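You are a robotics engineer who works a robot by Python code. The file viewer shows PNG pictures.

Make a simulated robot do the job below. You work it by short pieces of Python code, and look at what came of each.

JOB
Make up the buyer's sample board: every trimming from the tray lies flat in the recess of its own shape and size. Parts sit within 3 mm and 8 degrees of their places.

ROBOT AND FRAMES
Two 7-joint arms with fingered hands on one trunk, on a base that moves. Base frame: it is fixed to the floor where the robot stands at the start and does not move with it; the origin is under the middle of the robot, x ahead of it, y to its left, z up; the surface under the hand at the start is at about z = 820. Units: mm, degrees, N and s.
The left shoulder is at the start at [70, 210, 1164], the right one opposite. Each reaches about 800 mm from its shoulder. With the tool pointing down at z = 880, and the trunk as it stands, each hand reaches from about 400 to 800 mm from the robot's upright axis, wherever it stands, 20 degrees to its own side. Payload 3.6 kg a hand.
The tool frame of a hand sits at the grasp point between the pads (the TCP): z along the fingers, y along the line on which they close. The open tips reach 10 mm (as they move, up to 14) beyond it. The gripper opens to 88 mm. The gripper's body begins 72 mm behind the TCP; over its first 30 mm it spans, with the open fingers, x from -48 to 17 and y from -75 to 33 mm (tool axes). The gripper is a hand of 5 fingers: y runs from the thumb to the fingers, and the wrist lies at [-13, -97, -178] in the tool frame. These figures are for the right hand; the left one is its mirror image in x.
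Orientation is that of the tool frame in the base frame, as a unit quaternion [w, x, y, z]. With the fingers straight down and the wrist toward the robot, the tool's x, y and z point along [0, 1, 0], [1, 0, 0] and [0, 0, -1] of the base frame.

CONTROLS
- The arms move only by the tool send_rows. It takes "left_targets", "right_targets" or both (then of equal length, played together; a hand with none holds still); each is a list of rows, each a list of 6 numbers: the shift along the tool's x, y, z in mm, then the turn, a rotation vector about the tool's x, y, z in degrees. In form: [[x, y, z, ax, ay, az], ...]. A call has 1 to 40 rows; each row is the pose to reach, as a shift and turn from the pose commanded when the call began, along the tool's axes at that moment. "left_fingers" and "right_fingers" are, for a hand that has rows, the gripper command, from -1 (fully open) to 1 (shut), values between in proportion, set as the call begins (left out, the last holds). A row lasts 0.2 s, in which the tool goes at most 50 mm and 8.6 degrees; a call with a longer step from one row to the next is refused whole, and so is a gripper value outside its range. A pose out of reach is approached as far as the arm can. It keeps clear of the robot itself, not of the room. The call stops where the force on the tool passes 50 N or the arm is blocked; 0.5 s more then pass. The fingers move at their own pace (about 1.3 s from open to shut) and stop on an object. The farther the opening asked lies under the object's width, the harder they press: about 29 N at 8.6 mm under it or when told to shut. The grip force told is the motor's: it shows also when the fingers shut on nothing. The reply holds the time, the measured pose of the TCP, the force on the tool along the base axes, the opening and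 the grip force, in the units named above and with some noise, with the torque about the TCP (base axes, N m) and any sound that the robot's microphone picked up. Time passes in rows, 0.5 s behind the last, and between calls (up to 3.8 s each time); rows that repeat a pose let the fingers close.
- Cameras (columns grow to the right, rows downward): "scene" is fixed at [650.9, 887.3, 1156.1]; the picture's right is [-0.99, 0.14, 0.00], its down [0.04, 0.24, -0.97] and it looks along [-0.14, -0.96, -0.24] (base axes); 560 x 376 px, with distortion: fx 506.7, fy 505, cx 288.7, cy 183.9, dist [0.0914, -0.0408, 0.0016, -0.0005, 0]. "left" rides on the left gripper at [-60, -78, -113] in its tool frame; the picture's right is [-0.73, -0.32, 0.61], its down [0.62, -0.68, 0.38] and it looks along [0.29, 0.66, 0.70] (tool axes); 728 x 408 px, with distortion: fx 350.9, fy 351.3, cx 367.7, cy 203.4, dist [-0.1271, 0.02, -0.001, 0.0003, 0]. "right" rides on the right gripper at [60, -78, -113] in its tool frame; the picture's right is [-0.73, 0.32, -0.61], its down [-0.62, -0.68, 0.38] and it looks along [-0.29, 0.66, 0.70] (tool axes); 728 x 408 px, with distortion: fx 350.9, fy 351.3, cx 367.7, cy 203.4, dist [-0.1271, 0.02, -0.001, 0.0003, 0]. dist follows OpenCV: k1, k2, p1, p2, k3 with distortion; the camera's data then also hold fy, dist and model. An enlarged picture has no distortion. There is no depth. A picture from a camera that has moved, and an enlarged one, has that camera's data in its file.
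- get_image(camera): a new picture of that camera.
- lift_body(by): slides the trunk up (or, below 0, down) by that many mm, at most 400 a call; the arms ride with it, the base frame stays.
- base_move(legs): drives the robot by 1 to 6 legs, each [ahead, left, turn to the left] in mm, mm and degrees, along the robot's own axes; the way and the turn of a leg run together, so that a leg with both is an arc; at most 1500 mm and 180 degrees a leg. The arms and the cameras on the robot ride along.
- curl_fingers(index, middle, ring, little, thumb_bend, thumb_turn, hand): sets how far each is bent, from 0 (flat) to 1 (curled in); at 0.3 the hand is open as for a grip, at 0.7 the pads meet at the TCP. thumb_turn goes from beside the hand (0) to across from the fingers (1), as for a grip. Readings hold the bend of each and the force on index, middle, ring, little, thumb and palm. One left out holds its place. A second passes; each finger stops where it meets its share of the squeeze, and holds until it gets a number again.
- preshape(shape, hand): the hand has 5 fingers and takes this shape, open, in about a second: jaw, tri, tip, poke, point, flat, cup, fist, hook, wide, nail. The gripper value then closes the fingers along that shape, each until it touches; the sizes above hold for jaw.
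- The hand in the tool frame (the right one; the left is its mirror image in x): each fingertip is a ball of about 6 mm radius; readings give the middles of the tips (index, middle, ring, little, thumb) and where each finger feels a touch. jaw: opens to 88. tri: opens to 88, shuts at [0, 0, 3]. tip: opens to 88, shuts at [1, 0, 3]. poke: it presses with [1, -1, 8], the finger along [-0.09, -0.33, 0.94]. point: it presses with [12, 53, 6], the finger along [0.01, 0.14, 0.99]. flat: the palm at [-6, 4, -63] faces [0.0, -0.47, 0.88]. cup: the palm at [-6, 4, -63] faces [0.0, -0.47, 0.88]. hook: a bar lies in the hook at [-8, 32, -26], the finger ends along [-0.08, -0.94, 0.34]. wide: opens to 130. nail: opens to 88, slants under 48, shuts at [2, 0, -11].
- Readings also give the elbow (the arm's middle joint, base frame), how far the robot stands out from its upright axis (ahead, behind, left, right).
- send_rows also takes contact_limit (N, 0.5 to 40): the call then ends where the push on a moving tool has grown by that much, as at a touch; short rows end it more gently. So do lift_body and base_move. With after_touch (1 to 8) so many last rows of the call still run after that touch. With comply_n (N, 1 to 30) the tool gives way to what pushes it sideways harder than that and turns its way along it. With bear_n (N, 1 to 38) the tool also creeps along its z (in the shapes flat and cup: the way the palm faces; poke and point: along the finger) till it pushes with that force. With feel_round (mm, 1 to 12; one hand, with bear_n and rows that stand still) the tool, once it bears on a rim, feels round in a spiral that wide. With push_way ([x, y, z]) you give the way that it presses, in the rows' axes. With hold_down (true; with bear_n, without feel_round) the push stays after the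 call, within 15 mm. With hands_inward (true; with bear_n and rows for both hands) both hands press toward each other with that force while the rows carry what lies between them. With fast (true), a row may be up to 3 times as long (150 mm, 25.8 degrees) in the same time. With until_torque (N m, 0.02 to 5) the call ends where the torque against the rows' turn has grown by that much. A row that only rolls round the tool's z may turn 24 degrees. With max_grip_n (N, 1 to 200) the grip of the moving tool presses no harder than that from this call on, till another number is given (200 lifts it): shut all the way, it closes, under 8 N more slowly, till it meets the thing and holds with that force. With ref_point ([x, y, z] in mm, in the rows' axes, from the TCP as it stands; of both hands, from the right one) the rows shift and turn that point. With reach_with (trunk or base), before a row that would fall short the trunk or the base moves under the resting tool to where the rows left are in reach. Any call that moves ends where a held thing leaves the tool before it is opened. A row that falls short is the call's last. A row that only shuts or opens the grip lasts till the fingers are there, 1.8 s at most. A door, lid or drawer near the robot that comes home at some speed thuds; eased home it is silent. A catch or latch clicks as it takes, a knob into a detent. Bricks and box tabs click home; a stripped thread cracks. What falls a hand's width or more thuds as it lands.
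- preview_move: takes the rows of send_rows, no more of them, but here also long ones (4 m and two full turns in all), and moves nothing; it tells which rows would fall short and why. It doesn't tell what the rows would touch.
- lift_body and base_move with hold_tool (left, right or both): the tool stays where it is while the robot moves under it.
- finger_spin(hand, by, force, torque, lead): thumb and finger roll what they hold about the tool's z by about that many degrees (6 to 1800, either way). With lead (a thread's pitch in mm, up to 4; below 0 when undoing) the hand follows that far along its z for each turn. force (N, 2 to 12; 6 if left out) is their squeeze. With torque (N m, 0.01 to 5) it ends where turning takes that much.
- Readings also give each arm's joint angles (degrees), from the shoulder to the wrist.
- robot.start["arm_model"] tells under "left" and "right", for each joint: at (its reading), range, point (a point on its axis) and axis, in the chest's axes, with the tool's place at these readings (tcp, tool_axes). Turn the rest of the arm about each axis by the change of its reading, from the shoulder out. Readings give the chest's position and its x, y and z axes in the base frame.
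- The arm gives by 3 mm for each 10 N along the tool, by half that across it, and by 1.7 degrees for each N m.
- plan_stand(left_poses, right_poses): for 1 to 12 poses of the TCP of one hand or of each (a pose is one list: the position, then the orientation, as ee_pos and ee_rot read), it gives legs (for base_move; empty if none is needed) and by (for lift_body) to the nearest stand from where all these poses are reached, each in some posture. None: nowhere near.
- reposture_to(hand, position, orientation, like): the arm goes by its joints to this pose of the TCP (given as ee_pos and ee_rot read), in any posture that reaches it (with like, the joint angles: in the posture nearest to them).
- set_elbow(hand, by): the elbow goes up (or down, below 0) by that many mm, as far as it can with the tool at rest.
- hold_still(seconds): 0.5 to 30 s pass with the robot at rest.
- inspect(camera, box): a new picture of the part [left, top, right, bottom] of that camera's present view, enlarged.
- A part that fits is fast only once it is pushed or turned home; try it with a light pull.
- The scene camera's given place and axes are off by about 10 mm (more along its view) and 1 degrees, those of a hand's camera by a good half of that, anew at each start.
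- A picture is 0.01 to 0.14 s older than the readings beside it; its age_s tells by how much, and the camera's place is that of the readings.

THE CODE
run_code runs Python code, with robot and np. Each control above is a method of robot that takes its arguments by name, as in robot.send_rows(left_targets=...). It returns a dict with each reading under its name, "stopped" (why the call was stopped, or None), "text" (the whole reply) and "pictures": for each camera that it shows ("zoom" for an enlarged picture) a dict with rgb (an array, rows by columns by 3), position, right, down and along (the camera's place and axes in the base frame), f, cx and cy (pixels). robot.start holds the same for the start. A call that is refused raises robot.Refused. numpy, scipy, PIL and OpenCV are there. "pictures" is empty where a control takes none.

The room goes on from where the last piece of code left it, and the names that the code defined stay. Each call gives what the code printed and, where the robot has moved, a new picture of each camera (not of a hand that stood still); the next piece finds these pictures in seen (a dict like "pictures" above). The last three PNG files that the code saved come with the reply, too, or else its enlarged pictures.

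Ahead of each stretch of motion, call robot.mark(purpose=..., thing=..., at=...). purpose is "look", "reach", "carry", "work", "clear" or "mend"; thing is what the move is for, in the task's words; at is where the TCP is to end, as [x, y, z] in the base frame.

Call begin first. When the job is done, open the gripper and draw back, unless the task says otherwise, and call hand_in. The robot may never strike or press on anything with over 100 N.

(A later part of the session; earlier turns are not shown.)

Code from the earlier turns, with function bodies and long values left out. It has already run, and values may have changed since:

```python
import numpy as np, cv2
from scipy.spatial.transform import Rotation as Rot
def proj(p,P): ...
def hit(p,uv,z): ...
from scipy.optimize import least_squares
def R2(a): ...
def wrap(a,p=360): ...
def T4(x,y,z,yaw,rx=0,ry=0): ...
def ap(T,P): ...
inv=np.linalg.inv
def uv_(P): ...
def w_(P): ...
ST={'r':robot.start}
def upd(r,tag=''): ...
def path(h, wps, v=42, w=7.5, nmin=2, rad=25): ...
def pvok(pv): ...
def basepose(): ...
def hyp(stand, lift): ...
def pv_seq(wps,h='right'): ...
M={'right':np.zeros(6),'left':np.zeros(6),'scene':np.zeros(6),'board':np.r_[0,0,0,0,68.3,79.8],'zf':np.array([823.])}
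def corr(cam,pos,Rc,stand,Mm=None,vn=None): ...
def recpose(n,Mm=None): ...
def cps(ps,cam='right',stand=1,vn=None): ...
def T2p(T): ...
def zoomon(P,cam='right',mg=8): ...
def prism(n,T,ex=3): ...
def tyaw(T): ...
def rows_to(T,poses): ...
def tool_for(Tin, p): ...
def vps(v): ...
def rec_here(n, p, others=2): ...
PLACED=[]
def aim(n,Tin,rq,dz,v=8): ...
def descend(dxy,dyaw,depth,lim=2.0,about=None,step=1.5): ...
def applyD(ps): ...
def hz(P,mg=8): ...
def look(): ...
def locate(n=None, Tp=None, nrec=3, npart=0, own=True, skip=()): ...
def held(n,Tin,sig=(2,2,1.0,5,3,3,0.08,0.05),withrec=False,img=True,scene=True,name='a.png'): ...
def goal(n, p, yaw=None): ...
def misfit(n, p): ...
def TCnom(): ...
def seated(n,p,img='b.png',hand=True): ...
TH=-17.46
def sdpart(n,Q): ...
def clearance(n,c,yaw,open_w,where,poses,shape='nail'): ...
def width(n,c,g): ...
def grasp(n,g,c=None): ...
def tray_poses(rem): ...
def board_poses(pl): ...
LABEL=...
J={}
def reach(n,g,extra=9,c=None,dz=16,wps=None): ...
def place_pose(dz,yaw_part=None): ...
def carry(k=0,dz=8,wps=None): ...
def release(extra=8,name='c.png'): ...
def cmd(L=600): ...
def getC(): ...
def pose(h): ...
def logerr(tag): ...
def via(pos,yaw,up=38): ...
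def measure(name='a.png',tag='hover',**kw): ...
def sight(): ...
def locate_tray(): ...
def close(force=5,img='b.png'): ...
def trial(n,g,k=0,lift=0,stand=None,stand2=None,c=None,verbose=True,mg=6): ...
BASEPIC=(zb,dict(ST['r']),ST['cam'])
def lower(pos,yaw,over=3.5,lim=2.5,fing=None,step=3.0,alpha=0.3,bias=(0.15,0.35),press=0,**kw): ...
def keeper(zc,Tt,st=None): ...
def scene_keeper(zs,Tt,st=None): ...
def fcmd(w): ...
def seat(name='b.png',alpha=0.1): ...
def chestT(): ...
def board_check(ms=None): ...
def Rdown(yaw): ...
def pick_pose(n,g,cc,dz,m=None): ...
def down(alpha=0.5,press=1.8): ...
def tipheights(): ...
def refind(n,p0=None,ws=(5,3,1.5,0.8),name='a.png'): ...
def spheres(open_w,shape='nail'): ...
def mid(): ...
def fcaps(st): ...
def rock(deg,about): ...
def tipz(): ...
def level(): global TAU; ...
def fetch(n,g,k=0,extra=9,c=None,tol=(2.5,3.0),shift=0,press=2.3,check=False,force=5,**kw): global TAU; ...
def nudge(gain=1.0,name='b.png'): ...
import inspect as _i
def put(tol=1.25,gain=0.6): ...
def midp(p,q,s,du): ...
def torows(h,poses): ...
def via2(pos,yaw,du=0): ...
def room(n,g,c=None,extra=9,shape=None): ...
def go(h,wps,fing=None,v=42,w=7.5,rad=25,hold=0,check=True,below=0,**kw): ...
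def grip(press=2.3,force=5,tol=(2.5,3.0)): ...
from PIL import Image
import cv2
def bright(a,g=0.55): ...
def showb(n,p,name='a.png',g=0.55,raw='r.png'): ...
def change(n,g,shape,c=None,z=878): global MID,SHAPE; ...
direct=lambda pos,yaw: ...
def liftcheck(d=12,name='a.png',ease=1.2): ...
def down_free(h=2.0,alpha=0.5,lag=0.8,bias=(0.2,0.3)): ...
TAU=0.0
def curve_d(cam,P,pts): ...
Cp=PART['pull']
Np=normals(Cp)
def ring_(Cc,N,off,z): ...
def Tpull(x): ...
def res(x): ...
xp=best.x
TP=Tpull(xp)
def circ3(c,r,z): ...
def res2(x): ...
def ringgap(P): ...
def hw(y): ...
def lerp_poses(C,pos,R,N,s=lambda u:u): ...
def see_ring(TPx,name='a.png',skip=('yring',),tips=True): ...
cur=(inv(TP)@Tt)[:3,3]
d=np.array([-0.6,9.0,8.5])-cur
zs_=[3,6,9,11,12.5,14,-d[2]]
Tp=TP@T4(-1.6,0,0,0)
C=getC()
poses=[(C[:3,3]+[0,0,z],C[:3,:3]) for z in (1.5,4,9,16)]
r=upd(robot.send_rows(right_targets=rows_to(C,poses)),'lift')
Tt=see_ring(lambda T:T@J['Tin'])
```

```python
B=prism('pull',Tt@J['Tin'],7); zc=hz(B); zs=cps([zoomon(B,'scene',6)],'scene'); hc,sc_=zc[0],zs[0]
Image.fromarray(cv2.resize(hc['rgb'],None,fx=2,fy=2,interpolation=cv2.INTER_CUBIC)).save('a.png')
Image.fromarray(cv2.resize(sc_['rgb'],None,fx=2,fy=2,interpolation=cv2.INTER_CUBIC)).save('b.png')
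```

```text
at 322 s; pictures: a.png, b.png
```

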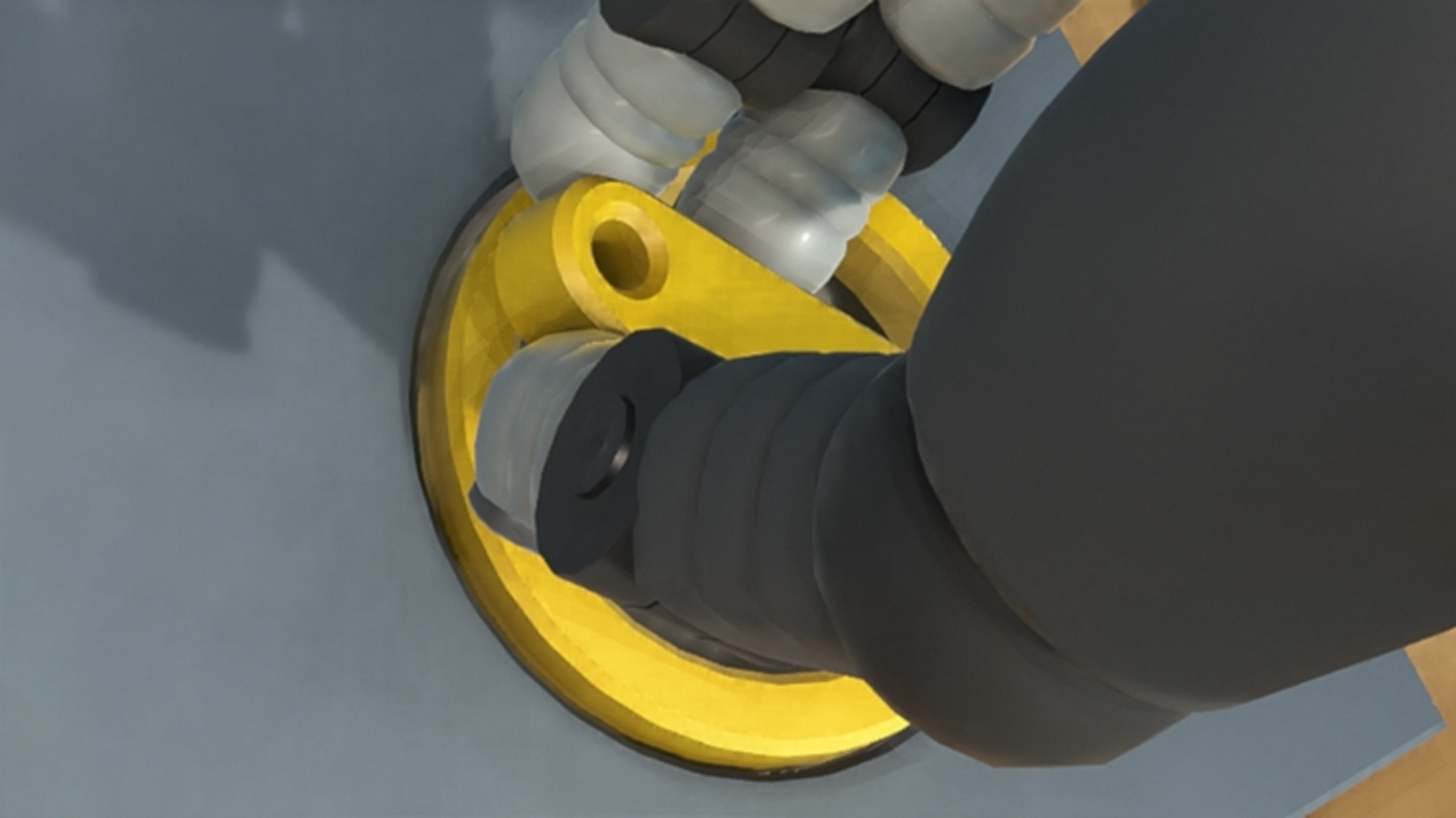

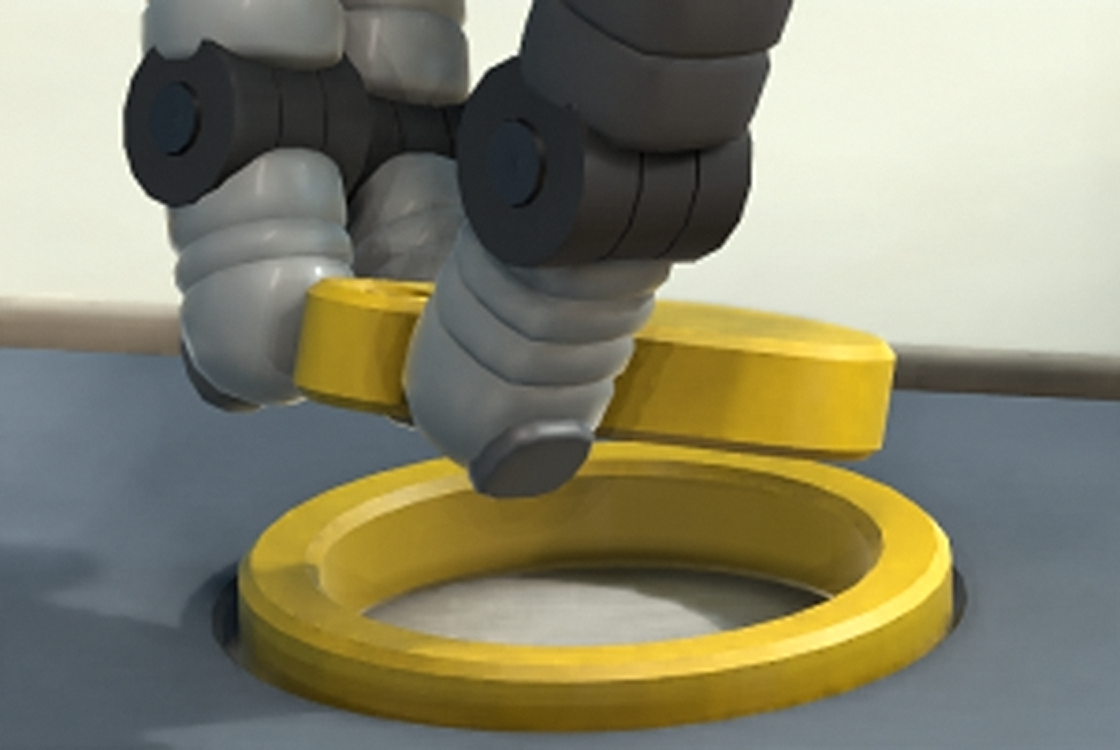

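```python
obs=[(hc,-0.6,7.0,[(620,182),(680,213),(780,276),(890,345)]),
     (hc,-0.4,6.8,[(590,187),(565,215),(564,255),(585,300),(612,325)]),
     (hc,0,0.8,[(505,228),(494,262),(500,305),(520,340)]),
     (sc_,-0.7,7.2,[(330,278),(420,282),(680,302),(760,311),(850,328)]),
     (sc_,-0.4,6.8,[(312,292),(360,303),(410,311),(650,336),(750,348),(840,357),(890,353)]),
     (sc_,-0.6,0,[(320,402),(370,414),(620,438),(750,452),(850,460)]),
     (sc_,0,0.8,[(296,384),(884,445)])]
x0=T2p(Tt@J['Tin']); x0=np.r_[x0[:3],xp[3:]]
def res(x):
    T=Tpull(x); return np.r_[np.concatenate([curve_d(c,ap(T,ring_(Cp,Np,o,z))+(x[6:9] if c is sc_ else 0),p) for c,o,z,p in obs]),x[6:9]/0.15]
s=least_squares(res,np.r_[x0+[-1.8,-1.5,0,0,-2,0],0,0,0],loss='soft_l1',f_scale=1.5); print(s.x.round(2),res(s.x).round(1))
Tq=Tpull(s.x); Tin=inv(Tt)@Tq; print(Tin.round(3)); print('rot vs Rdown',np.degrees(Rot.from_matrix(inv(Tin)[:3,:3]@Rdown(0).T).as_rotvec()).round(1))
ims=[]
for c in (hc,sc_):
    im=c['rgb'].copy()
    for P,col in ((ap(Tq,ring_(Cp,Np,0,0.8)),(0,255,255)),(ap(Tq,ring_(Cp,Np,-0.4,6.8)),(255,0,255))):
        uv=np.asarray(proj(c,P+(s.x[6:9] if c is sc_ else 0)))[:,:2]; cv2.polylines(im,[(uv*16).astype(np.int32)],True,col,1,cv2.LINE_AA,4)
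    ims.append(np.pad(im,((0,409-im.shape[0]),(0,0),(0,0))))
Image.fromarray(np.hstack(ims)).save('a.png'); J['Tin']=Tin; print(tipheights())
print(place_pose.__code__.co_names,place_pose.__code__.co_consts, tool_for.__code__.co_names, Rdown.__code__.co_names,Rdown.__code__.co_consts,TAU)
```

```text
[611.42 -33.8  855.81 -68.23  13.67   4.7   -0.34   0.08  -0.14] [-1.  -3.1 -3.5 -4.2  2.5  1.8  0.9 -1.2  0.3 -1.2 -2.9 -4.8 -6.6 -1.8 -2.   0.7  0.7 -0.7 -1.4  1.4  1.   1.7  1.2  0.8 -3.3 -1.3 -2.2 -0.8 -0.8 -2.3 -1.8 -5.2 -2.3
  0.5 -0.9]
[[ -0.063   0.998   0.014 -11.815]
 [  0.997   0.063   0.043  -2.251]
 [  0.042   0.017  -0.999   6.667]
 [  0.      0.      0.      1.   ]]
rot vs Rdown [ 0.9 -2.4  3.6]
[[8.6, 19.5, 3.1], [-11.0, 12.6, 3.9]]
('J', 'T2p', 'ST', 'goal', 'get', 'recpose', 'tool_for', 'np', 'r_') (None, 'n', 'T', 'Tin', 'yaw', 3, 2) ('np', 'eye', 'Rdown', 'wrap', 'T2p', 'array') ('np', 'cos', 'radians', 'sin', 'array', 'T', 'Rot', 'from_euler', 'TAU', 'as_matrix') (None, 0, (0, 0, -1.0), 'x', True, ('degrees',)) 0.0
at 322 s; pictures: a.png
```

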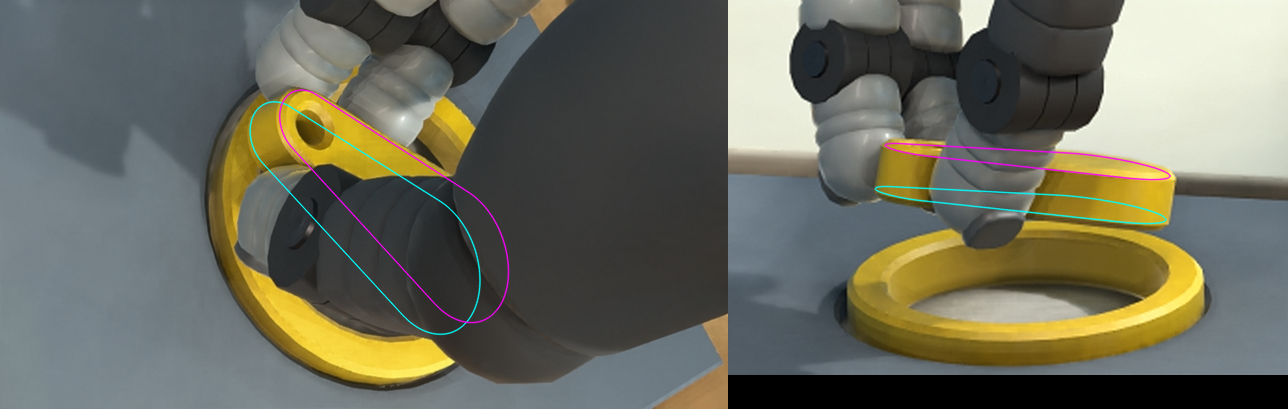

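```python
robot.mark(purpose='carry',thing=LABEL['pull'],at=[float(x) for x in (recpose('pull')[:3]+[0,0,10]).round(0)])
carry(0,dz=10,wps=lambda pos,yaw:via(pos,yaw,up=28)); print('  tips',tipheights(),ST['r'].get('right_touch'),ST['r']['right_finger forces'])
```

```text
t=324.7 right pos [728.5  98.1 855.3] yaw -13.84 z-axis [0. 0.] F [-0.2, 0.7, 0.7] w 7.5 gf 5.0 q [7.6, 67.8, -20.3, 117.3, 30.9, -74.4, 68.7] stop None
  locate [('r', 'toggle', 195), ('p', 'rtri', 117), ('p', 'gtri', 131), ('r', 'pull', 49)] [-0.13  0.19 -0.51 -0.02 -0.03 -0.03] res 0.036 sd [0.13 0.1  0.19]
  ERR hover: seen-cmd [ 0.06 -1.23  1.22] read-cmd [-0.55 -3.27  0.78] yaw -0.07 axis [0.003  0.0009]
  held pull moved [ 0.09 -0.55 -0.61  1.03  2.17  2.04] tilt [1.3 4.3] [(0.04, 0.11), (0.03, 0.39)] sd [0.21 0.26 0.31 0.57] in tool [-12.33  -2.03   7.28]
  part-rec [ 0.6  -1.63 10.94] 0.97 worst 1.84
  tips [[8.6, 19.9, 3.2], [-11.1, 11.6, 4.1]] [[6.2, 3.4, 2.9], [-8.3, 6.6, 3.7], None, None, [-0.8, -8.0, 3.0]] [2.2, 2.5, 0.0, 0.0, 4.7, 0.1]
at 325 s; pictures: scene, right, a.png
```

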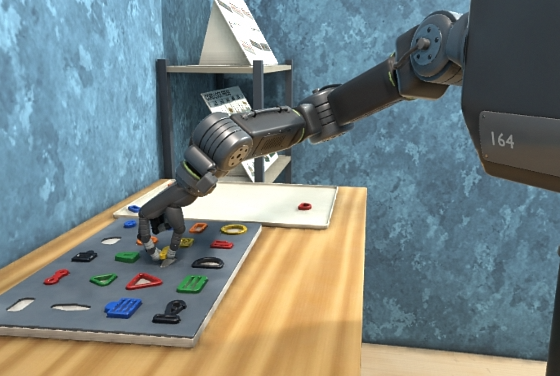

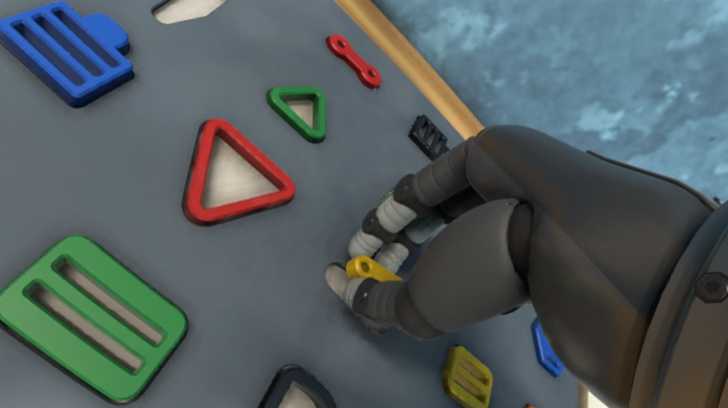

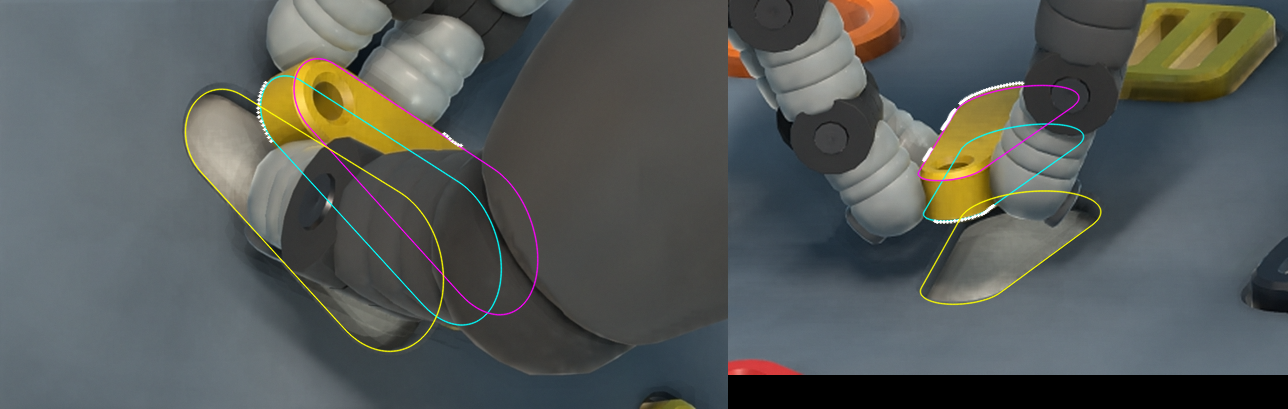

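```python
TAU=-2.0
p=seat(); print(misfit('pull',p))
```

```text
lower t=326.3 stop=stopped in row 6 (/9 asked [-0.73 -0.04 -9.68] F [0.7, 0.2, -0.6] ff [2.1, 2.9, 0.0, 0.0, 5.1, 0.0] w 6.7 tips [[7.1, 7.7, 4.3], [-0.7, -12.2, 2.7]]
  locate [('p', 'rtri', 117), ('p', 'gtri', 131), ('r', 'pull', 14)] [-1.11  0.95 -0.91 -0.01  0.01 -0.02] res 0.028 sd [0.24 0.13 0.25]
  ERR seat: seen-cmd [-0.56  1.1   1.19] read-cmd [-1.3   0.14  1.29] yaw 0.31 axis [ 0.0341 -0.0053]
  held pull moved [ 0.43 -1.02 -0.36  2.75  0.55  0.15] tilt [2.  2.6] [(0.05, 0.11), (0.02, 0.38)] sd [0.21 0.27 0.31 0.59] in tool [-13.21  -1.37   7.66]
  part-rec [-0.02 -0.52  3.35] 3.16 worst 0.89
0.8916276962962151
at 326 s; pictures: scene, right, b.png
```

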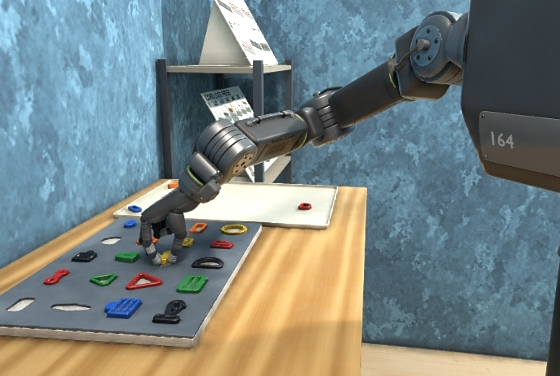

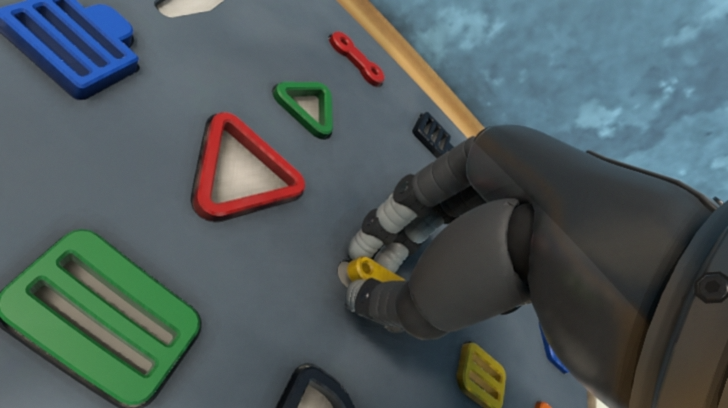

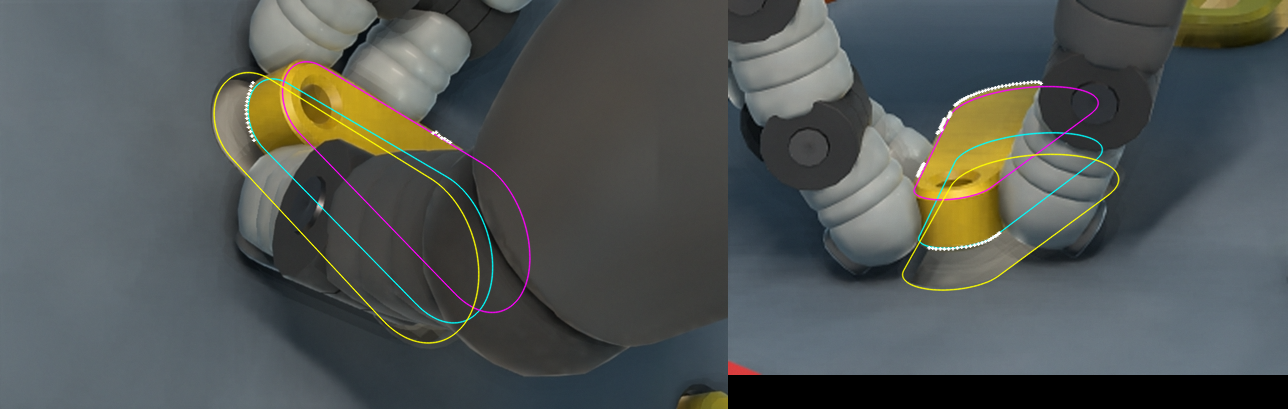

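```python
release(); print(PLACED[-2:])
```

```text
open t=327.9 w 21.9 F [-0.7, 1.2, 0.4] []
  locate [('p', 'rtri', 117), ('p', 'gtri', 131), ('r', 'pull', 27)] [-0.56  1.27 -0.25 -0.04 -0.04  0.01] res 0.035 sd [0.21 0.12 0.25]
  SEATED? pull part-rec [ 0.02 -0.06 -3.13] -0.7 tilt [-0.4 -0.8] [(0.02, 0.31), (0.04, 0.47)] sd [0.27 0.55 0.47 0.69 1.   1.61]
  -> seated 17
['trap', 'pull']
at 328 s; pictures: scene, right, c.png
```

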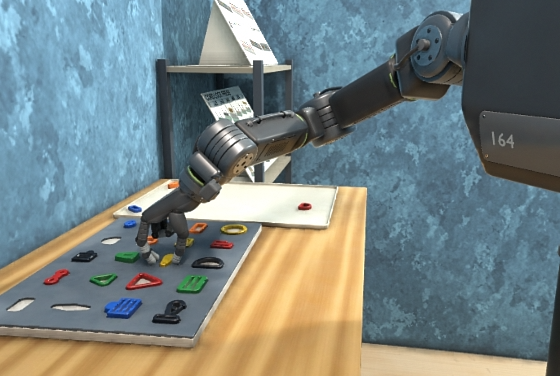

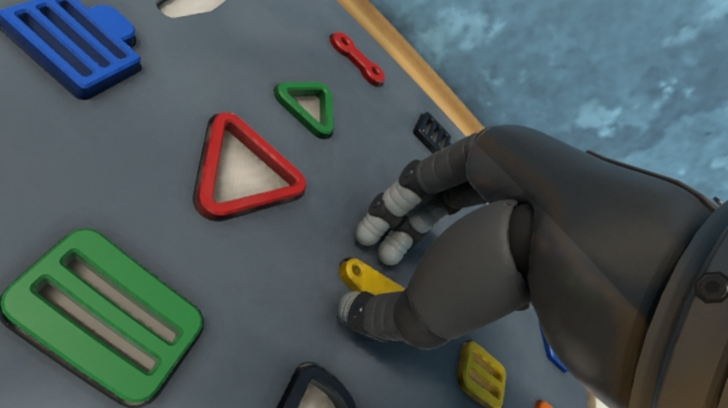

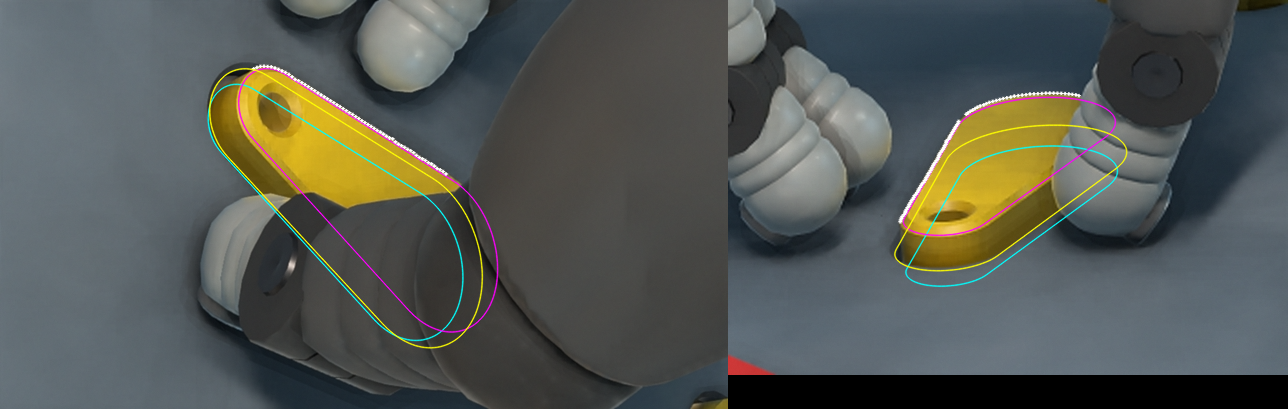

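```python
TAU=0.0
import time,itertools
for n,g,c in (('redD',270,(-4,0)),('redD',90,(-4,0)),('redD',180,None),('bloop',0,None),('bloop',180,None),('toggle',270,None)): print(n,g,room(n,g,c,extra=8))
print(ST['r']['trunk travel left (down, up)'],ST['r']['stands out'],ST['r']['right_joint angles'])
t0=time.time()
for n,g,k,c in (('redD',270,0,(-4,0)),('redD',90,0,(-4,0)),('redD',180,0,None),('bloop',0,0,None),('toggle',270,180,None),('toggle',270,0,None)):
    oks=[]
    for v,hd,lift in itertools.product((200,280,372,450),(5,20,34.5,50),(0,-80)):
        if trial(n,g,k,lift=lift,stand=(61,v,hd),c=c,verbose=False): oks.append((v,hd,lift))
    print(n,g,k,oks,round(time.time()-t0))
```

```text
redD 270 ((np.float64(48.70820855829031), 'rim'), (np.float64(22.980414390717655), 'klock'))
redD 90 ((np.float64(42.30848603017928), 'rim'), (np.float64(22.956763492160142), 'klock'))
redD 180 ((np.float64(22.972860988051096), 'rim'), (np.float64(18.792339504144827), 'oring'))
bloop 0 ((np.float64(1.0314534130115183), 'rim'), (np.float64(46.78781870605897), 'dumb'))
bloop 180 ((np.float64(6.300699832307769), 'rim'), (np.float64(46.61470555991597), 'dumb'))
toggle 270 ((np.float64(6.692850063842039), 'rim'), (np.float64(32.02363175273514), 'gtri'))
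[-703.0, 237.0] [505.0, 267.0, 574.0, 565.0] [6.4, 66.8, -20.8, 117.9, 27.1, -74.0, 70.8]
redD 270 0 [(372, 34.5, 0), (372, 34.5, -80), (372, 50, 0), (372, 50, -80)] 44
redD 90 0 [(280, 50, 0), (372, 34.5, -80), (372, 50, 0)] 85
redD 180 0 [] 137
bloop 0 0 [(200, 50, 0), (200, 50, -80)] 175
toggle 270 180 [(200, 34.5, 0), (200, 34.5, -80), (200, 50, 0), (200, 50, -80)] 219
toggle 270 0 [] 275
at 328 s; pictures: scene
```

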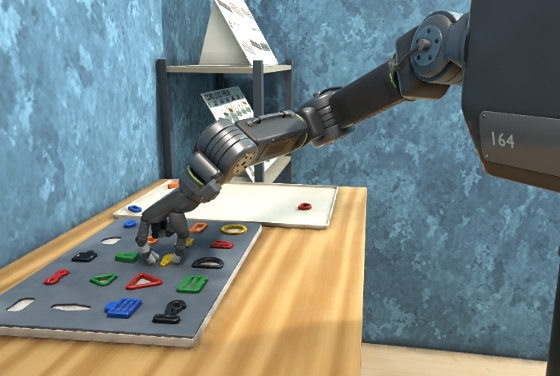

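```python
if trial('redD',270,c=(-4,0),mg=10):
    TAU=0.0; reach('redD',270,9,(-4,0),wps=via2); print(J['seen'],J['cc'],J['w'])
    trial('redD',270,c=(-4,0),mg=10)
```

```text
redD 270 0 pick 77 place -90 lift 0   True 
room (np.float64(48.613722256801594), 'rim') (np.float64(22.980414390717666), 'klock')
t=331.9 right pos [ 442.  -214.4  850.1] yaw 59.96 z-axis [-0.0002 -0.0001] F [-0.7, -0.2, 0.0] w 43.3 gf 0.1 q [57.5, 120.1, -115.9, 80.2, -12.0, 60.3, 49.8] stop None
  locate [('p', 'redD', 194), ('p', 'yring', 96)] [-1.17 -1.09 -1.    0.05 -0.06 -0.24] res 0.026 sd [0.21 0.12 0.32]
  ERR over part: seen-cmd [ 3.09 -1.23 -2.37] read-cmd [ 2.07 -0.82 -3.41] yaw -0.03 axis [ 0.0038 -0.0041]
  part seen [ 0.04  0.01  0.   -0.39] 0.05 0.95
  to go [ -3.04   1.45 -13.55] -0.38
(array([ 438.63763444, -212.13452846,  824.        ,  149.54494074,    0.        ,    0.        ,    0.29167021]), np.float64(0.04546090714747286), np.float64(0.9455445544554455)) [-4.  0.] 34.09999999999738
redD 270 0 pick 77 place -90 lift 0   False  row 7, 8 (row 7: joint 1, 2 at its end (1 is at the shoulder); short by 15.0 mm and 6.0 degrees; another posture of the arm reaches the last pose; with reach_with the robot looks for a place from which the rows are in reach)
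at 332 s; pictures: scene, right, s.png
```

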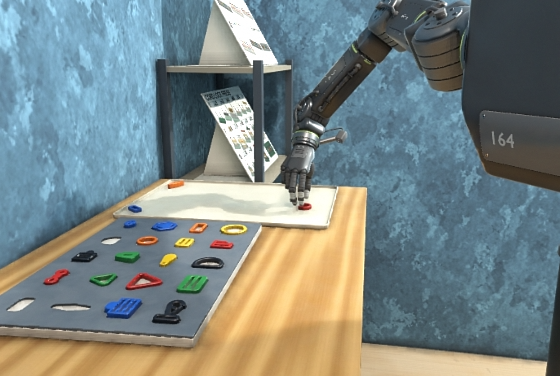

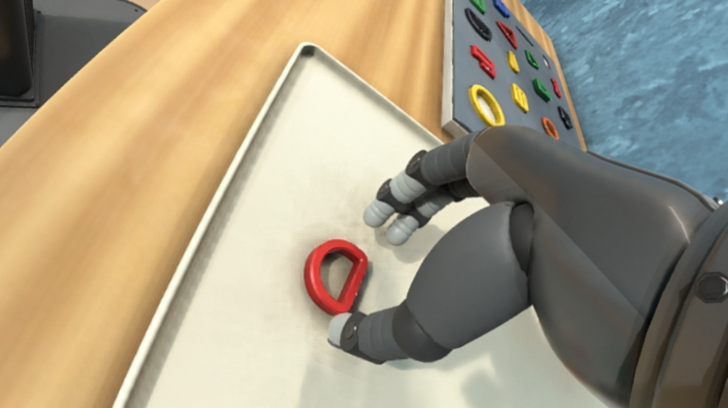

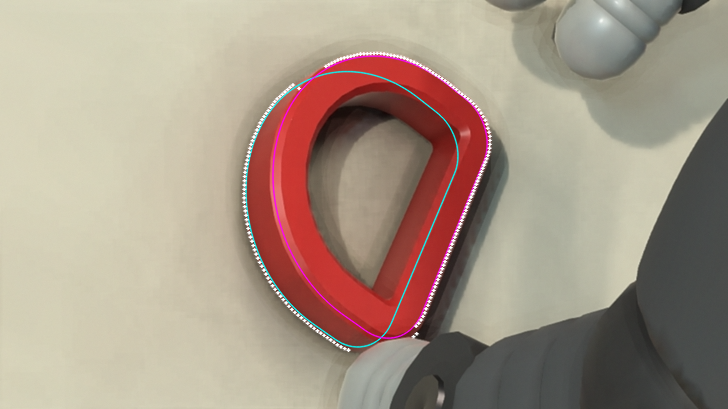

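```python
rp=recpose('redD'); b=np.r_[rp[:2]+R2(rp[3])@[-4,0],rp[2]+10.2+8]; yb=wrap(rp[3]+270); C=getC(); p0=C[:3,3]; y0=tyaw(C); zt=886.
def cpath(p0,y0,b,yb,s,du,sy,dz=0):
    m=uv_(p0[:2])*(1-s)+uv_(b[:2])*s+[du,0]
    return [(np.r_[p0[:2],zt],y0+0.03*(yb-y0)),(np.r_[w_(m)[:2],zt+dz],y0+(yb-y0)*sy),(np.r_[b[:2],zt],yb-0.03*(yb-y0)),(b,yb)]
def pvw(W,below=16):
    P=list(path('right',W,42,7.5,rad=30)); ex=[(np.array(W[-1][0])-[0,0,below*u],Rdown(W[-1][1])) for u in (0.5,1)]
    if len(P)+2>40: return False,'long',len(P)
    pv=robot.preview_move(right_targets=torows('right',P+ex)); return pvok(pv),pv['text'].split('\n')[0][28:130],len(P)
for s,du,sy in ((0.5,0,0.5),(0.5,0,0.25),(0.5,0,0.75),(0.8,0,0.3),(0.3,0,0.7),(0.5,120,0.25),(0.5,120,0.5),(0.5,120,0.75),(0.5,-80,0.25),(0.5,-80,0.5),(0.95,0,0.4),(0.3,150,0.3),(0.3,200,0.5)):
    print(s,du,sy,pvw(cpath(p0,y0,b,yb,s,du,sy)))
```

```text
0.5 0 0.5 (True, '', 25)
0.5 0 0.25 (True, '', 25)
0.5 0 0.75 (False, ' row 23, 24, 25, 26, 27 (row 23: joint 1 at its end (1 is at the shoulder); short by 5.0 mm and 1.0 de', 25)
0.8 0 0.3 (False, ' row 25, 26, 27, 28, 29 (row 25: joint 1, 2 at its end (1 is at the shoulder); short by 5.0 mm and 6.0', 27)
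0.3 0 0.7 (False, ' row 25, 26, 27, 28 (row 25: joint 1, 2 at its end (1 is at the shoulder); short by 22.0 mm and 5.0 de', 26)
0.5 120 0.25 (False, ' row 25, 26, 27, 28, 29 (row 25: joint 1, 2 at its end (1 is at the shoulder); short by 8.0 mm and 6.0', 27)
0.5 120 0.5 (True, '', 25)
0.5 120 0.75 (True, '', 25)
0.5 -80 0.25 (True, '', 25)
0.5 -80 0.5 (False, ' row 23, 24, 25, 26, 27 (row 23: joint 1, 2 at its end (1 is at the shoulder); short by 5.0 mm and 1.0', 25)
0.95 0 0.4 (False, ' row 24, 25, 26, 27, 28 (row 24: joint 1, 2 at its end (1 is at the shoulder); short by 4.0 mm and 7.0', 26)
0.3 150 0.3 (False, ' row 23, 24, 25, 26, 27 (row 23: joint 1, 2 at its end (1 is at the shoulder); short by 8.0 mm and 4.0', 25)
0.3 200 0.5 (False, ' row 23, 24, 25, 26, 27 (row 23: joint 1, 2 at its end (1 is at the shoulder); short by 13.0 mm and 5.', 25)
at 332 s; pictures: scene
```

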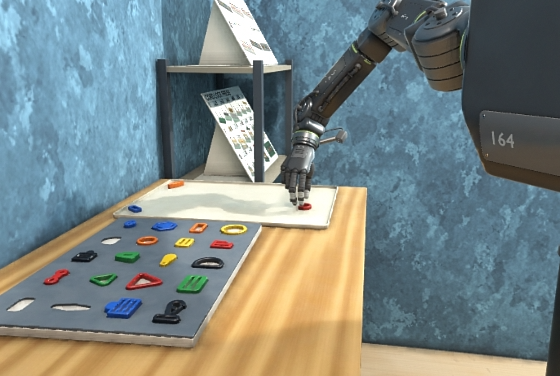

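```python
a,ya=pick_pose('redD',270,J['cc'],0); b0=np.r_[b[:2],rp[2]+10.2]
def seq_at(stand,lift,ext=0,eyaw=0):
    f=hyp(np.array(stand,float),lift); m=lambda p,y:f(uv_(p),wrap(y-TH))
    S=[m(np.r_[a[:2],850],ya),m(a-[0,0,6],ya),m(np.r_[a[:2],zt],ya),m(np.r_[b0[:2],zt],yb),m(b0-[0,0,8],yb)]
    if ext or eyaw: S.append(m(b0+np.r_[w_(np.array([ext,0.]))[:2],-8],yb-eyaw))
    return S
t0=time.time()
for v,hd,lift in itertools.product((200,290,372),(20,34.5,50,62),(0,-80)):
    ok,tx=pv_seq(seq_at((61,v,hd),lift)); ok2=pv_seq(seq_at((61,v,hd),lift,20,10))[0] if ok else False
    print(v,hd,lift,ok,ok2,'' if ok else tx[28:120])
print(time.time()-t0)
```

```text
200 20 0 False False  row 6, 7 (row 6: joint 3, 6 at its end (1 is at the shoulder); short by 45.0 mm and 18.0 de
200 20 -80 False False  row 6, 7 (row 6: joint 1, 2, 6 at its end (1 is at the shoulder); short by 115.0 mm and 45.
200 34.5 0 False False  row 6, 7 (row 6: joint 3, 6 at its end (1 is at the shoulder); short by 31.0 mm and 12.0 de
200 34.5 -80 False False  row 6, 7 (row 6: joint 2, 6 at its end (1 is at the shoulder); short by 58.0 mm and 23.0 de
200 50 0 False False  row 6, 7 (row 6: joint 1 at its end (1 is at the shoulder); short by 14.0 mm and 6.0 degree
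200 50 -80 False False  row 4, 5, 6, 7 (row 4: joint 2 at its end (1 is at the shoulder); short by 57.0 mm and 22.0
200 62 0 False False  row 5, 6, 7 (row 5: joint 2, 5 at its end (1 is at the shoulder); short by 41.0 mm and 16.0
200 62 -80 False False  row 5, 6, 7 (row 5: joint 2 at its end (1 is at the shoulder); short by 126.0 mm and 50.0 d
290 20 0 False False  row 6, 7 (row 6: joint 3, 6 at its end (1 is at the shoulder); short by 27.0 mm and 10.0 de
290 20 -80 False False  row 6, 7 (row 6: joint 1, 2, 6 at its end (1 is at the shoulder); short by 74.0 mm and 29.0
290 34.5 0 False False  row 6 (row 6: joint 3, 6 at its end (1 is at the shoulder); short by 17.0 mm and 7.0 degree
290 34.5 -80 False False  row 6, 7 (row 6: joint 2, 6 at its end (1 is at the shoulder); short by 20.0 mm and 8.0 deg
290 50 0 False False  row 7 (row 7: joint 1 at its end (1 is at the shoulder); short by 29.0 mm and 0.0 degrees; 
290 50 -80 False False  row 5, 6, 7 (row 5: joint 2, 5 at its end (1 is at the shoulder); short by 71.0 mm and 28.0
290 62 0 False False  row 6, 7 (row 6: joint 2, 5 at its end (1 is at the shoulder); short by 118.0 mm and 47.0 d
290 62 -80 False False  row 5, 6, 7 (row 5: joint 2, 5 at its end (1 is at the shoulder); short by 39.0 mm and 15.0
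372 20 0 False False  row 6, 7 (row 6: joint 3, 6 at its end (1 is at the shoulder); short by 10.0 mm and 4.0 deg
372 20 -80 False False  row 6, 7 (row 6: joint 1, 2, 6 at its end (1 is at the shoulder); short by 43.0 mm and 17.0
372 34.5 0 False False  row 6, 7 (row 6: joint 1, 2 at its end (1 is at the shoulder); short by 17.0 mm and 6.0 deg
372 34.5 -80 True False 
372 50 0 True False 
372 50 -80 True True 
372 62 0 False False  row 5 (row 5: joint 2 at its end (1 is at the shoulder); short by 96.0 mm and 38.0 degrees;
372 62 -80 False False  row 1, 3 (row 1: joint 6 at its end (1 is at the shoulder); short by 11.0 mm and 1.0 degree
25.328870058059692
at 332 s; pictures: scene
```

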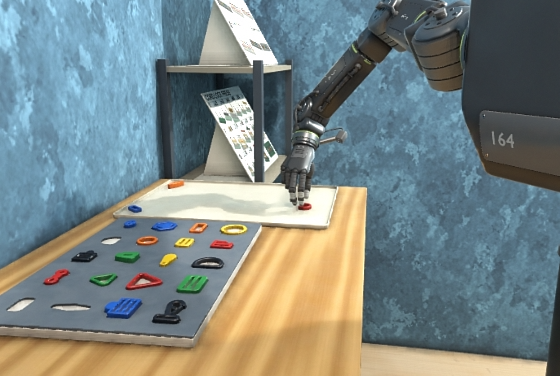

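```python
print(type(BASEPIC), len(BASEPIC) if hasattr(BASEPIC,'__len__') else '')
bp=BASEPIC if isinstance(BASEPIC,dict) else BASEPIC[0]
print(bp.keys())
pp=bp if 'rgb' in bp else bp.get('right')
Image.fromarray(pp['rgb']).save('a.png'); print(pp['position'])
print(basepose(), ST['r']['robot x, y, heading'])
z=robot.inspect(camera='right',box=[0,0,300,168])
```

```text
<class 'tuple'> 3
dict_keys(['position', 'right', 'down', 'along', 'f', 'cx', 'cy', 'age_s', 'rgb'])
[ 345.6 -195.   944.4]
(array([ 169.9,  336.2, 1167.4]), np.float64(17.07956043836486)) [171.7, 336.8, 17.0]
at 332 s; pictures: a.png
```

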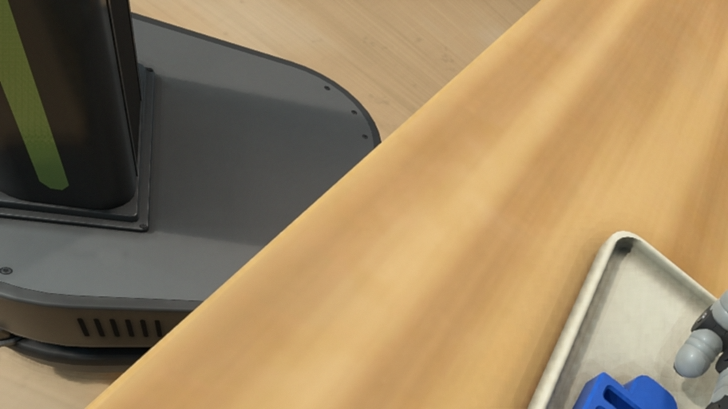

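```python
print(BASEPIC[1:])
bpz=BASEPIC[1]; 
L=[(135,13),(215,35),(290,60),(330,80),(360,105),(378,135)]; Rr=[(0,294),(60,303),(130,308),(190,312)]; Bm=[(20,350),(70,362),(130,366)]
def base_local(P):
    c=np.array(bpz[0][:2]) if hasattr(bpz[0],'__len__') else np.array(bpz[:2]); hd=bpz[1] if hasattr(bpz[0],'__len__') else bpz[2]
    return (np.array(P)[:2]-c)@R2(hd)
for z in (100,150,200,250,300):
    print(z,[base_local(hit(pp,np.array(q,float),z)).round(0).tolist() for q in L],[base_local(hit(pp,np.array(q,float),z)).round(0).tolist() for q in Rr])
```

```text
[161, 214, 242],
        [149, 200, 227],
        [133, 180, 205],
        ...,
        [ 63,  59,  54],
        [ 48,  44,  38],
        [ 45,  41,  34]],

       ...,

       [[208, 160,  99],
        [211, 163, 101],
        [215, 167, 105],
        ...,
        [ 27,  25,  24],
        [ 28,  25,  25],
        [ 28,  25,  24]],

       [[210, 163, 101],
        [214, 167, 105],
        [216, 170, 107],
        ...,
        [ 27,  25,  23],
        [ 28,  26,  25],
        [ 30,  27,  25]],

       [[215, 168, 106],
        [218, 171, 109],
        [221, 175, 113],
        ...,
        [ 26,  25,  23],
        [ 27,  25,  24],
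        [ 29,  26,  25]]], shape=(376, 560, 3), dtype=uint8)}, 'right': {'position': array([ 279.7, -336. , 1162.7]), 'right': array([ 0.323 , -0.7262,  0.607 ]), 'down': array([-0.6816, -0.6234, -0.383 ]), 'along': array([ 0.6565, -0.2901, -0.6963]), 'f': 350.9, 'cx': 367.7, 'cy': 203.4, 'fy': 351.3, 'dist': array([-0.1271,  0.02  , -0.001 ,  0.0003,  0.    ]), 'model': 'radial', 'age_s': 0.067, 'rgb': array([[[159, 124,  84],
        [159, 124,  83],
        [160, 125,  84],
        ...,
        [105, 143, 161],
        [104, 143, 161],
        [103, 144, 160]],

       [[157, 124,  83],
        [159, 125,  83],
        [160, 126,  84],
        ...,
        [103, 141, 159],
        [101, 140, 158],
        [101, 141, 158]],

       [[157, 125,  83],
        [158, 125,  83],
        [159, 126,  84],
        ...,
        [100, 139, 157],
        [100, 139, 156],
        [ 99, 138, 155]],

       ...,

       [[ 92,  77,  58],
        [ 93,  78,  59],
        [ 90,  77,  60],
        ...,
        [ 73,  64,  52],
        [ 74,  66,  53],
        [ 74,  65,  53]],

       [[ 94,  78,  60],
        [ 92,  78,  60],
        [ 81,  70,  54],
        ...,
        [ 73,  63,  52],
        [ 73,  63,  52],
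        [ 73,  64,  53]],

       [[ 92,  77,  58],
        [ 92,  79,  61],
        [ 71,  62,  47],
        ...,
        [ 73,  63,  53],
        [ 73,  64,  53],
        [ 72,  63,  52]]], shape=(408, 728, 3), dtype=uint8)}, 'left': {'position': array([ 378. ,  -71.1, 1266.5]), 'right': array([-0.3234, -0.7259, -0.607 ]), 'down': array([-0.6827,  0.6231, -0.3815]), 'along': array([ 0.6551,  0.291 , -0.6972]), 'f': 350.9, 'cx': 367.7, 'cy': 203.4, 'fy': 351.3, 'dist': array([-0.1271,  0.02  , -0.001 ,  0.0003,  0.    ]), 'model': 'radial', 'age_s': 0.065, 'rgb': array([[[110, 139, 155],
        [112, 143, 159],
        [114, 147, 163],
        ...,
        [163, 158, 141],
        [162, 160, 141],
        [162, 161, 141]],

       [[110, 139, 156],
        [110, 141, 158],
        [115, 148, 164],
        ...,
        [163, 160, 141],
        [162, 159, 141],
        [162, 161, 142]],

       [[109, 139, 156],
        [110, 141, 158],
        [115, 147, 164],
        ...,
        [163, 160, 141],
        [162, 160, 141],
        [161, 160, 141]],

       ...,

       [[ 41,  46,  45],
        [ 40,  44,  44],
        [ 40,  44,  44],
        ...,
        [ 80,  68,  51],
        [ 80,  68,  50],
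        [ 78,  66,  47]],

       [[ 41,  44,  44],
        [ 40,  44,  44],
        [ 40,  44,  44],
        ...,
        [ 67,  57,  42],
        [ 68,  58,  43],
        [ 68,  58,  42]],

       [[ 41,  43,  45],
        [ 40,  43,  44],
        [ 40,  44,  44],
        ...,
        [ 59,  51,  37],
        [ 60,  51,  37],
        [ 62,  53,  38]]], shape=(408, 728, 3), dtype=uint8)}}, 'arm_model': {'left': {'at': [129.64, 20.26, -99.77, 109.63, 89.32, -80.83, 89.32], 'range': [[-66.0, 170.0], [-23.0, 147.0], [-147.0, 147.0], [2.0, 144.0], [-164.0, 164.0], [-81.0, 81.0], [-172.0, 172.0]], 'point': [[68.0, 143.8, 0.1], [68.0, 211.7, 0.0], [134.4, 243.6, 55.2], [300.1, 291.2, 186.4], [333.5, 199.7, 192.8], [354.7, 4.2, 169.5], [387.9, 4.1, 125.6]], 'axis': [[0.0, -1.0, 0.0012], [-0.6393, 0.0009, 0.769], [-0.7214, -0.347, -0.5993], [0.5848, 0.1583, -0.7956], [-0.107, 0.9873, 0.1178], [-0.797, -0.0144, -0.6038], [-0.6038, 0.0009, 0.7971]], 'slides': [False, False, False, False, False, False, False], 'tcp': [452.0, -8.7, -8.1], 'tool_axes': [[-0.0015, 1.0, -0.0022], [1.0, 0.0015, 0.0025], [0.0025, -0.0022, -1.0]]}, 'right': {'at': [28.27, 134.35, -39.62, 135.66, 99.68, -26.99, 26.17], 'range': [[-66.0, 170.0], [-23.0, 147.0], [-147.0, 147.0], [2.0, 144.0], [-164.0, 164.0], [-81.0, 81.0], [-172.0, 172.0]], 'point': [[68.0, -140.9, 0.4], [68.0, -208.9, 0.5], [37.4, -274.6, 57.2], [-7.9, -441.0, 188.5], [84.4, -446.2, 156.9], [255.2, -406.8, 64.9], [288.5, -406.8, 21.1]], 'axis': [[0.0, -1.0, 0.0012], [-0.8799, -0.0006, -0.4752], [-0.3321, -0.7144, 0.6159], [0.2994, 0.5394, 0.787], [0.8627, 0.1994, -0.4648], [0.3514, -0.8972, 0.2675], [0.6037, -0.0012, -0.7972]], 'slides': [False, False, False, False, False, False, False], 'tcp': [352.6, -394.4, -112.7], 'tool_axes': [[0.0001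, 1.0, -0.0014], [1.0, -0.0001, 0.0024], [0.0024, -0.0014, -1.0]]}}, "left joints allow a turn about the tool's z of": [40.0, -40.0], "right joints allow a turn about the tool's z of": [110.0, -110.0], 'right_touch': [None, None, None, None, [-3.2, -24.1, -4.0]], 'stopped in row 6 (right hand)': "the force on the tool changed by as much as was asked; the commanded pose now lies on the row's line, as far along as the tool got", 'left_mean force': [-0.03, -0.06, 0.06], 'right_mean force': [0.16, 0.14, -0.22], 'stopped in row 5 (right hand)': "the force on the tool changed by as much as was asked; the commanded pose now lies on the row's line, as far along as the tool got", 'stopped in row 7 (right hand)': "the force on the tool changed by as much as was asked; the commanded pose now lies on the row's line, as far along as the tool got", 'stopped in row 8 (right hand)': "the force on the tool changed by as much as was asked; the commanded pose now lies on the row's line, as far along as the tool got", 'stopped in row 9 (right hand)': "the force on the tool changed by as much as was asked; the commanded pose now lies on the row's line, as far along as the tool got"}, {'position': array([ 342.17997527, -195.16676374,  945.2237062 ]), 'right': array([ 0.79933849, -0.02148434,  0.6004968 ]), 'down': array([ 0.26696504, -0.88261266, -0.38694259]), 'along': array([ 0.53831929,  0.46960975, -0.6997707 ]), 'f': 350.9, 'cx': 367.7, 'cy': 203.4, 'fy': 351.3, 'dist': array([-0.1271,  0.02  , -0.001 ,  0.0003,  0.    ]), 'model': 'radial', 'age_s': 0.092, 'rgb': array([[[ 51,  46,  32],
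        [ 44,  39,  27],
        [ 43,  38,  28],
        ...,
        [ 97, 130, 146],
        [ 99, 132, 149],
        [ 99, 132, 151]],

       [[ 54,  50,  33],
        [ 45,  40,  27],
        [ 43,  38,  27],
        ...,
        [ 97, 131, 148],
        [101, 134, 152],
        [102, 136, 155]],

       [[ 64,  63,  41],
        [ 47,  44,  27],
        [ 43,  38,  26],
        ...,
        [101, 135, 153],
        [102, 136, 154],
        [103, 137, 155]],

       ...,

       [[216, 178, 121],
        [215, 178, 122],
        [215, 179, 122],
        ...,
        [ 63,  53,  41],
        [ 62,  52,  40],
        [ 63,  53,  41]],

       [[216, 179, 122],
        [216, 178, 122],
        [216, 180, 123],
        ...,
        [ 63,  54,  41],
        [ 63,  53,  41],
        [ 63,  52,  41]],

       [[216, 178, 122],
        [216, 178, 122],
        [218, 181, 124],
        ...,
        [ 64,  55,  41],
        [ 64,  54,  41],
        [ 63,  52,  40]]], shape=(408, 728, 3), dtype=uint8)})
Traceback (most recent call last):
  File "code144", line 8, in <module>
    print(z,[base_local(hit(pp,np.array(q,float),z)).round(0).tolist() for q in L],[base_local(hit(pp,np.array(q,float),z)).round(0).tolist() for q in Rr])
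             ~~~~~~~~~~^^^^^^^^^^^^^^^^^^^^^^^^^^^^^
  File "code144", line 5, in base_local
    c=np.array(bpz[0][:2]) if hasattr(bpz[0],'__len__') else np.array(bpz[:2]); hd=bpz[1] if hasattr(bpz[0],'__len__') else bpz[2]
                                      ~~~^^^
KeyError: 0
at 332 s; pictures: none, as the robot has not moved
```

```python
bx=BASEPIC[1]['robot x, y, heading']; print(bx,BASEPIC[1]['stands out'])
def base_local(P): return (np.array(P)[:2]-np.array(bx[:2]))@R2(bx[2])
for z in (100,150,200,250,300):
    print(z,[base_local(hit(pp,np.array(q,float),z)).round(0).tolist() for q in L],[base_local(hit(pp,np.array(q,float),z)).round(0).tolist() for q in Rr])
for z in (30,60,100): print('bumper',z,[base_local(hit(pp,np.array(q,float),z)).round(0).tolist() for q in Bm])
```

```text
[171.7, 336.8, 17.0] [443.0, 267.0, 573.0, 679.0]
100 [[-87.0, 378.0], [11.0, 385.0], [119.0, 381.0], [183.0, 362.0], [232.0, 319.0], [259.0, 253.0]] [[-181.0, -141.0], [-134.0, -149.0], [-73.0, -152.0], [-14.0, -155.0]]
150 [[-81.0, 322.0], [11.0, 329.0], [113.0, 326.0], [173.0, 307.0], [219.0, 267.0], [245.0, 205.0]] [[-170.0, -165.0], [-125.0, -174.0], [-68.0, -177.0], [-13.0, -179.0]]
200 [[-76.0, 267.0], [11.0, 273.0], [106.0, 270.0], [162.0, 253.0], [206.0, 215.0], [230.0, 157.0]] [[-159.0, -190.0], [-117.0, -198.0], [-63.0, -201.0], [-11.0, -203.0]]
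250 [[-70.0, 211.0], [11.0, 217.0], [100.0, 214.0], [152.0, 198.0], [193.0, 163.0], [215.0, 109.0]] [[-147.0, -215.0], [-108.0, -222.0], [-58.0, -225.0], [-10.0, -227.0]]
300 [[-64.0, 156.0], [11.0, 161.0], [93.0, 159.0], [142.0, 143.0], [180.0, 111.0], [200.0, 61.0]] [[-136.0, -240.0], [-100.0, -246.0], [-53.0, -249.0], [-8.0, -251.0]]
bumper 30 [[-175.0, -184.0], [-132.0, -201.0], [-76.0, -208.0]]
bumper 60 [[-169.0, -196.0], [-127.0, -213.0], [-74.0, -219.0]]
bumper 100 [[-161.0, -213.0], [-121.0, -228.0], [-70.0, -235.0]]
at 332 s; pictures: none, as the robot has not moved
```

```python
print({k:np.round(v,2).tolist() for k,v in M.items() if not str(k).startswith('rec') and np.size(v)<8 and not isinstance(v,dict) and (len(str(k))<6)})
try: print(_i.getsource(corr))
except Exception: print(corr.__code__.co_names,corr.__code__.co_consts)
for v,hd,lift in itertools.product((372,405),(44,50,55),(-50,-80,-110)):
    o=[pv_seq(seq_at((61,v,hd),lift,e,ey))[0] for e,ey in ((0,0),(20,10),(40,15))]
    print(v,hd,lift,o)
```

```text
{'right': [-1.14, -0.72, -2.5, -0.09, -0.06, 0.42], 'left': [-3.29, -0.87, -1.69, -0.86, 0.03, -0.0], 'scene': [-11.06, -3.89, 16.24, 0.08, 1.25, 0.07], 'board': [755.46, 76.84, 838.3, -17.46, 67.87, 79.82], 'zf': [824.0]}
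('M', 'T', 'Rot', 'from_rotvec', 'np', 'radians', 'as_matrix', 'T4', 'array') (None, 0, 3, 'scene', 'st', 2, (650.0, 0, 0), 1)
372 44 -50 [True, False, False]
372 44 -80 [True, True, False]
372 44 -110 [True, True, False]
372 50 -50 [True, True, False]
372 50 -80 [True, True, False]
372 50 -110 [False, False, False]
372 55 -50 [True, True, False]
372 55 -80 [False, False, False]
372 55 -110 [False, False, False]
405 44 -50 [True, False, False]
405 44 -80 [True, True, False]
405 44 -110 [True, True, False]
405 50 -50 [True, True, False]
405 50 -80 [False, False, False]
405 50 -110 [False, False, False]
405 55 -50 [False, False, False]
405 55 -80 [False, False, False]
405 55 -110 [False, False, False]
at 332 s; pictures: scene
```

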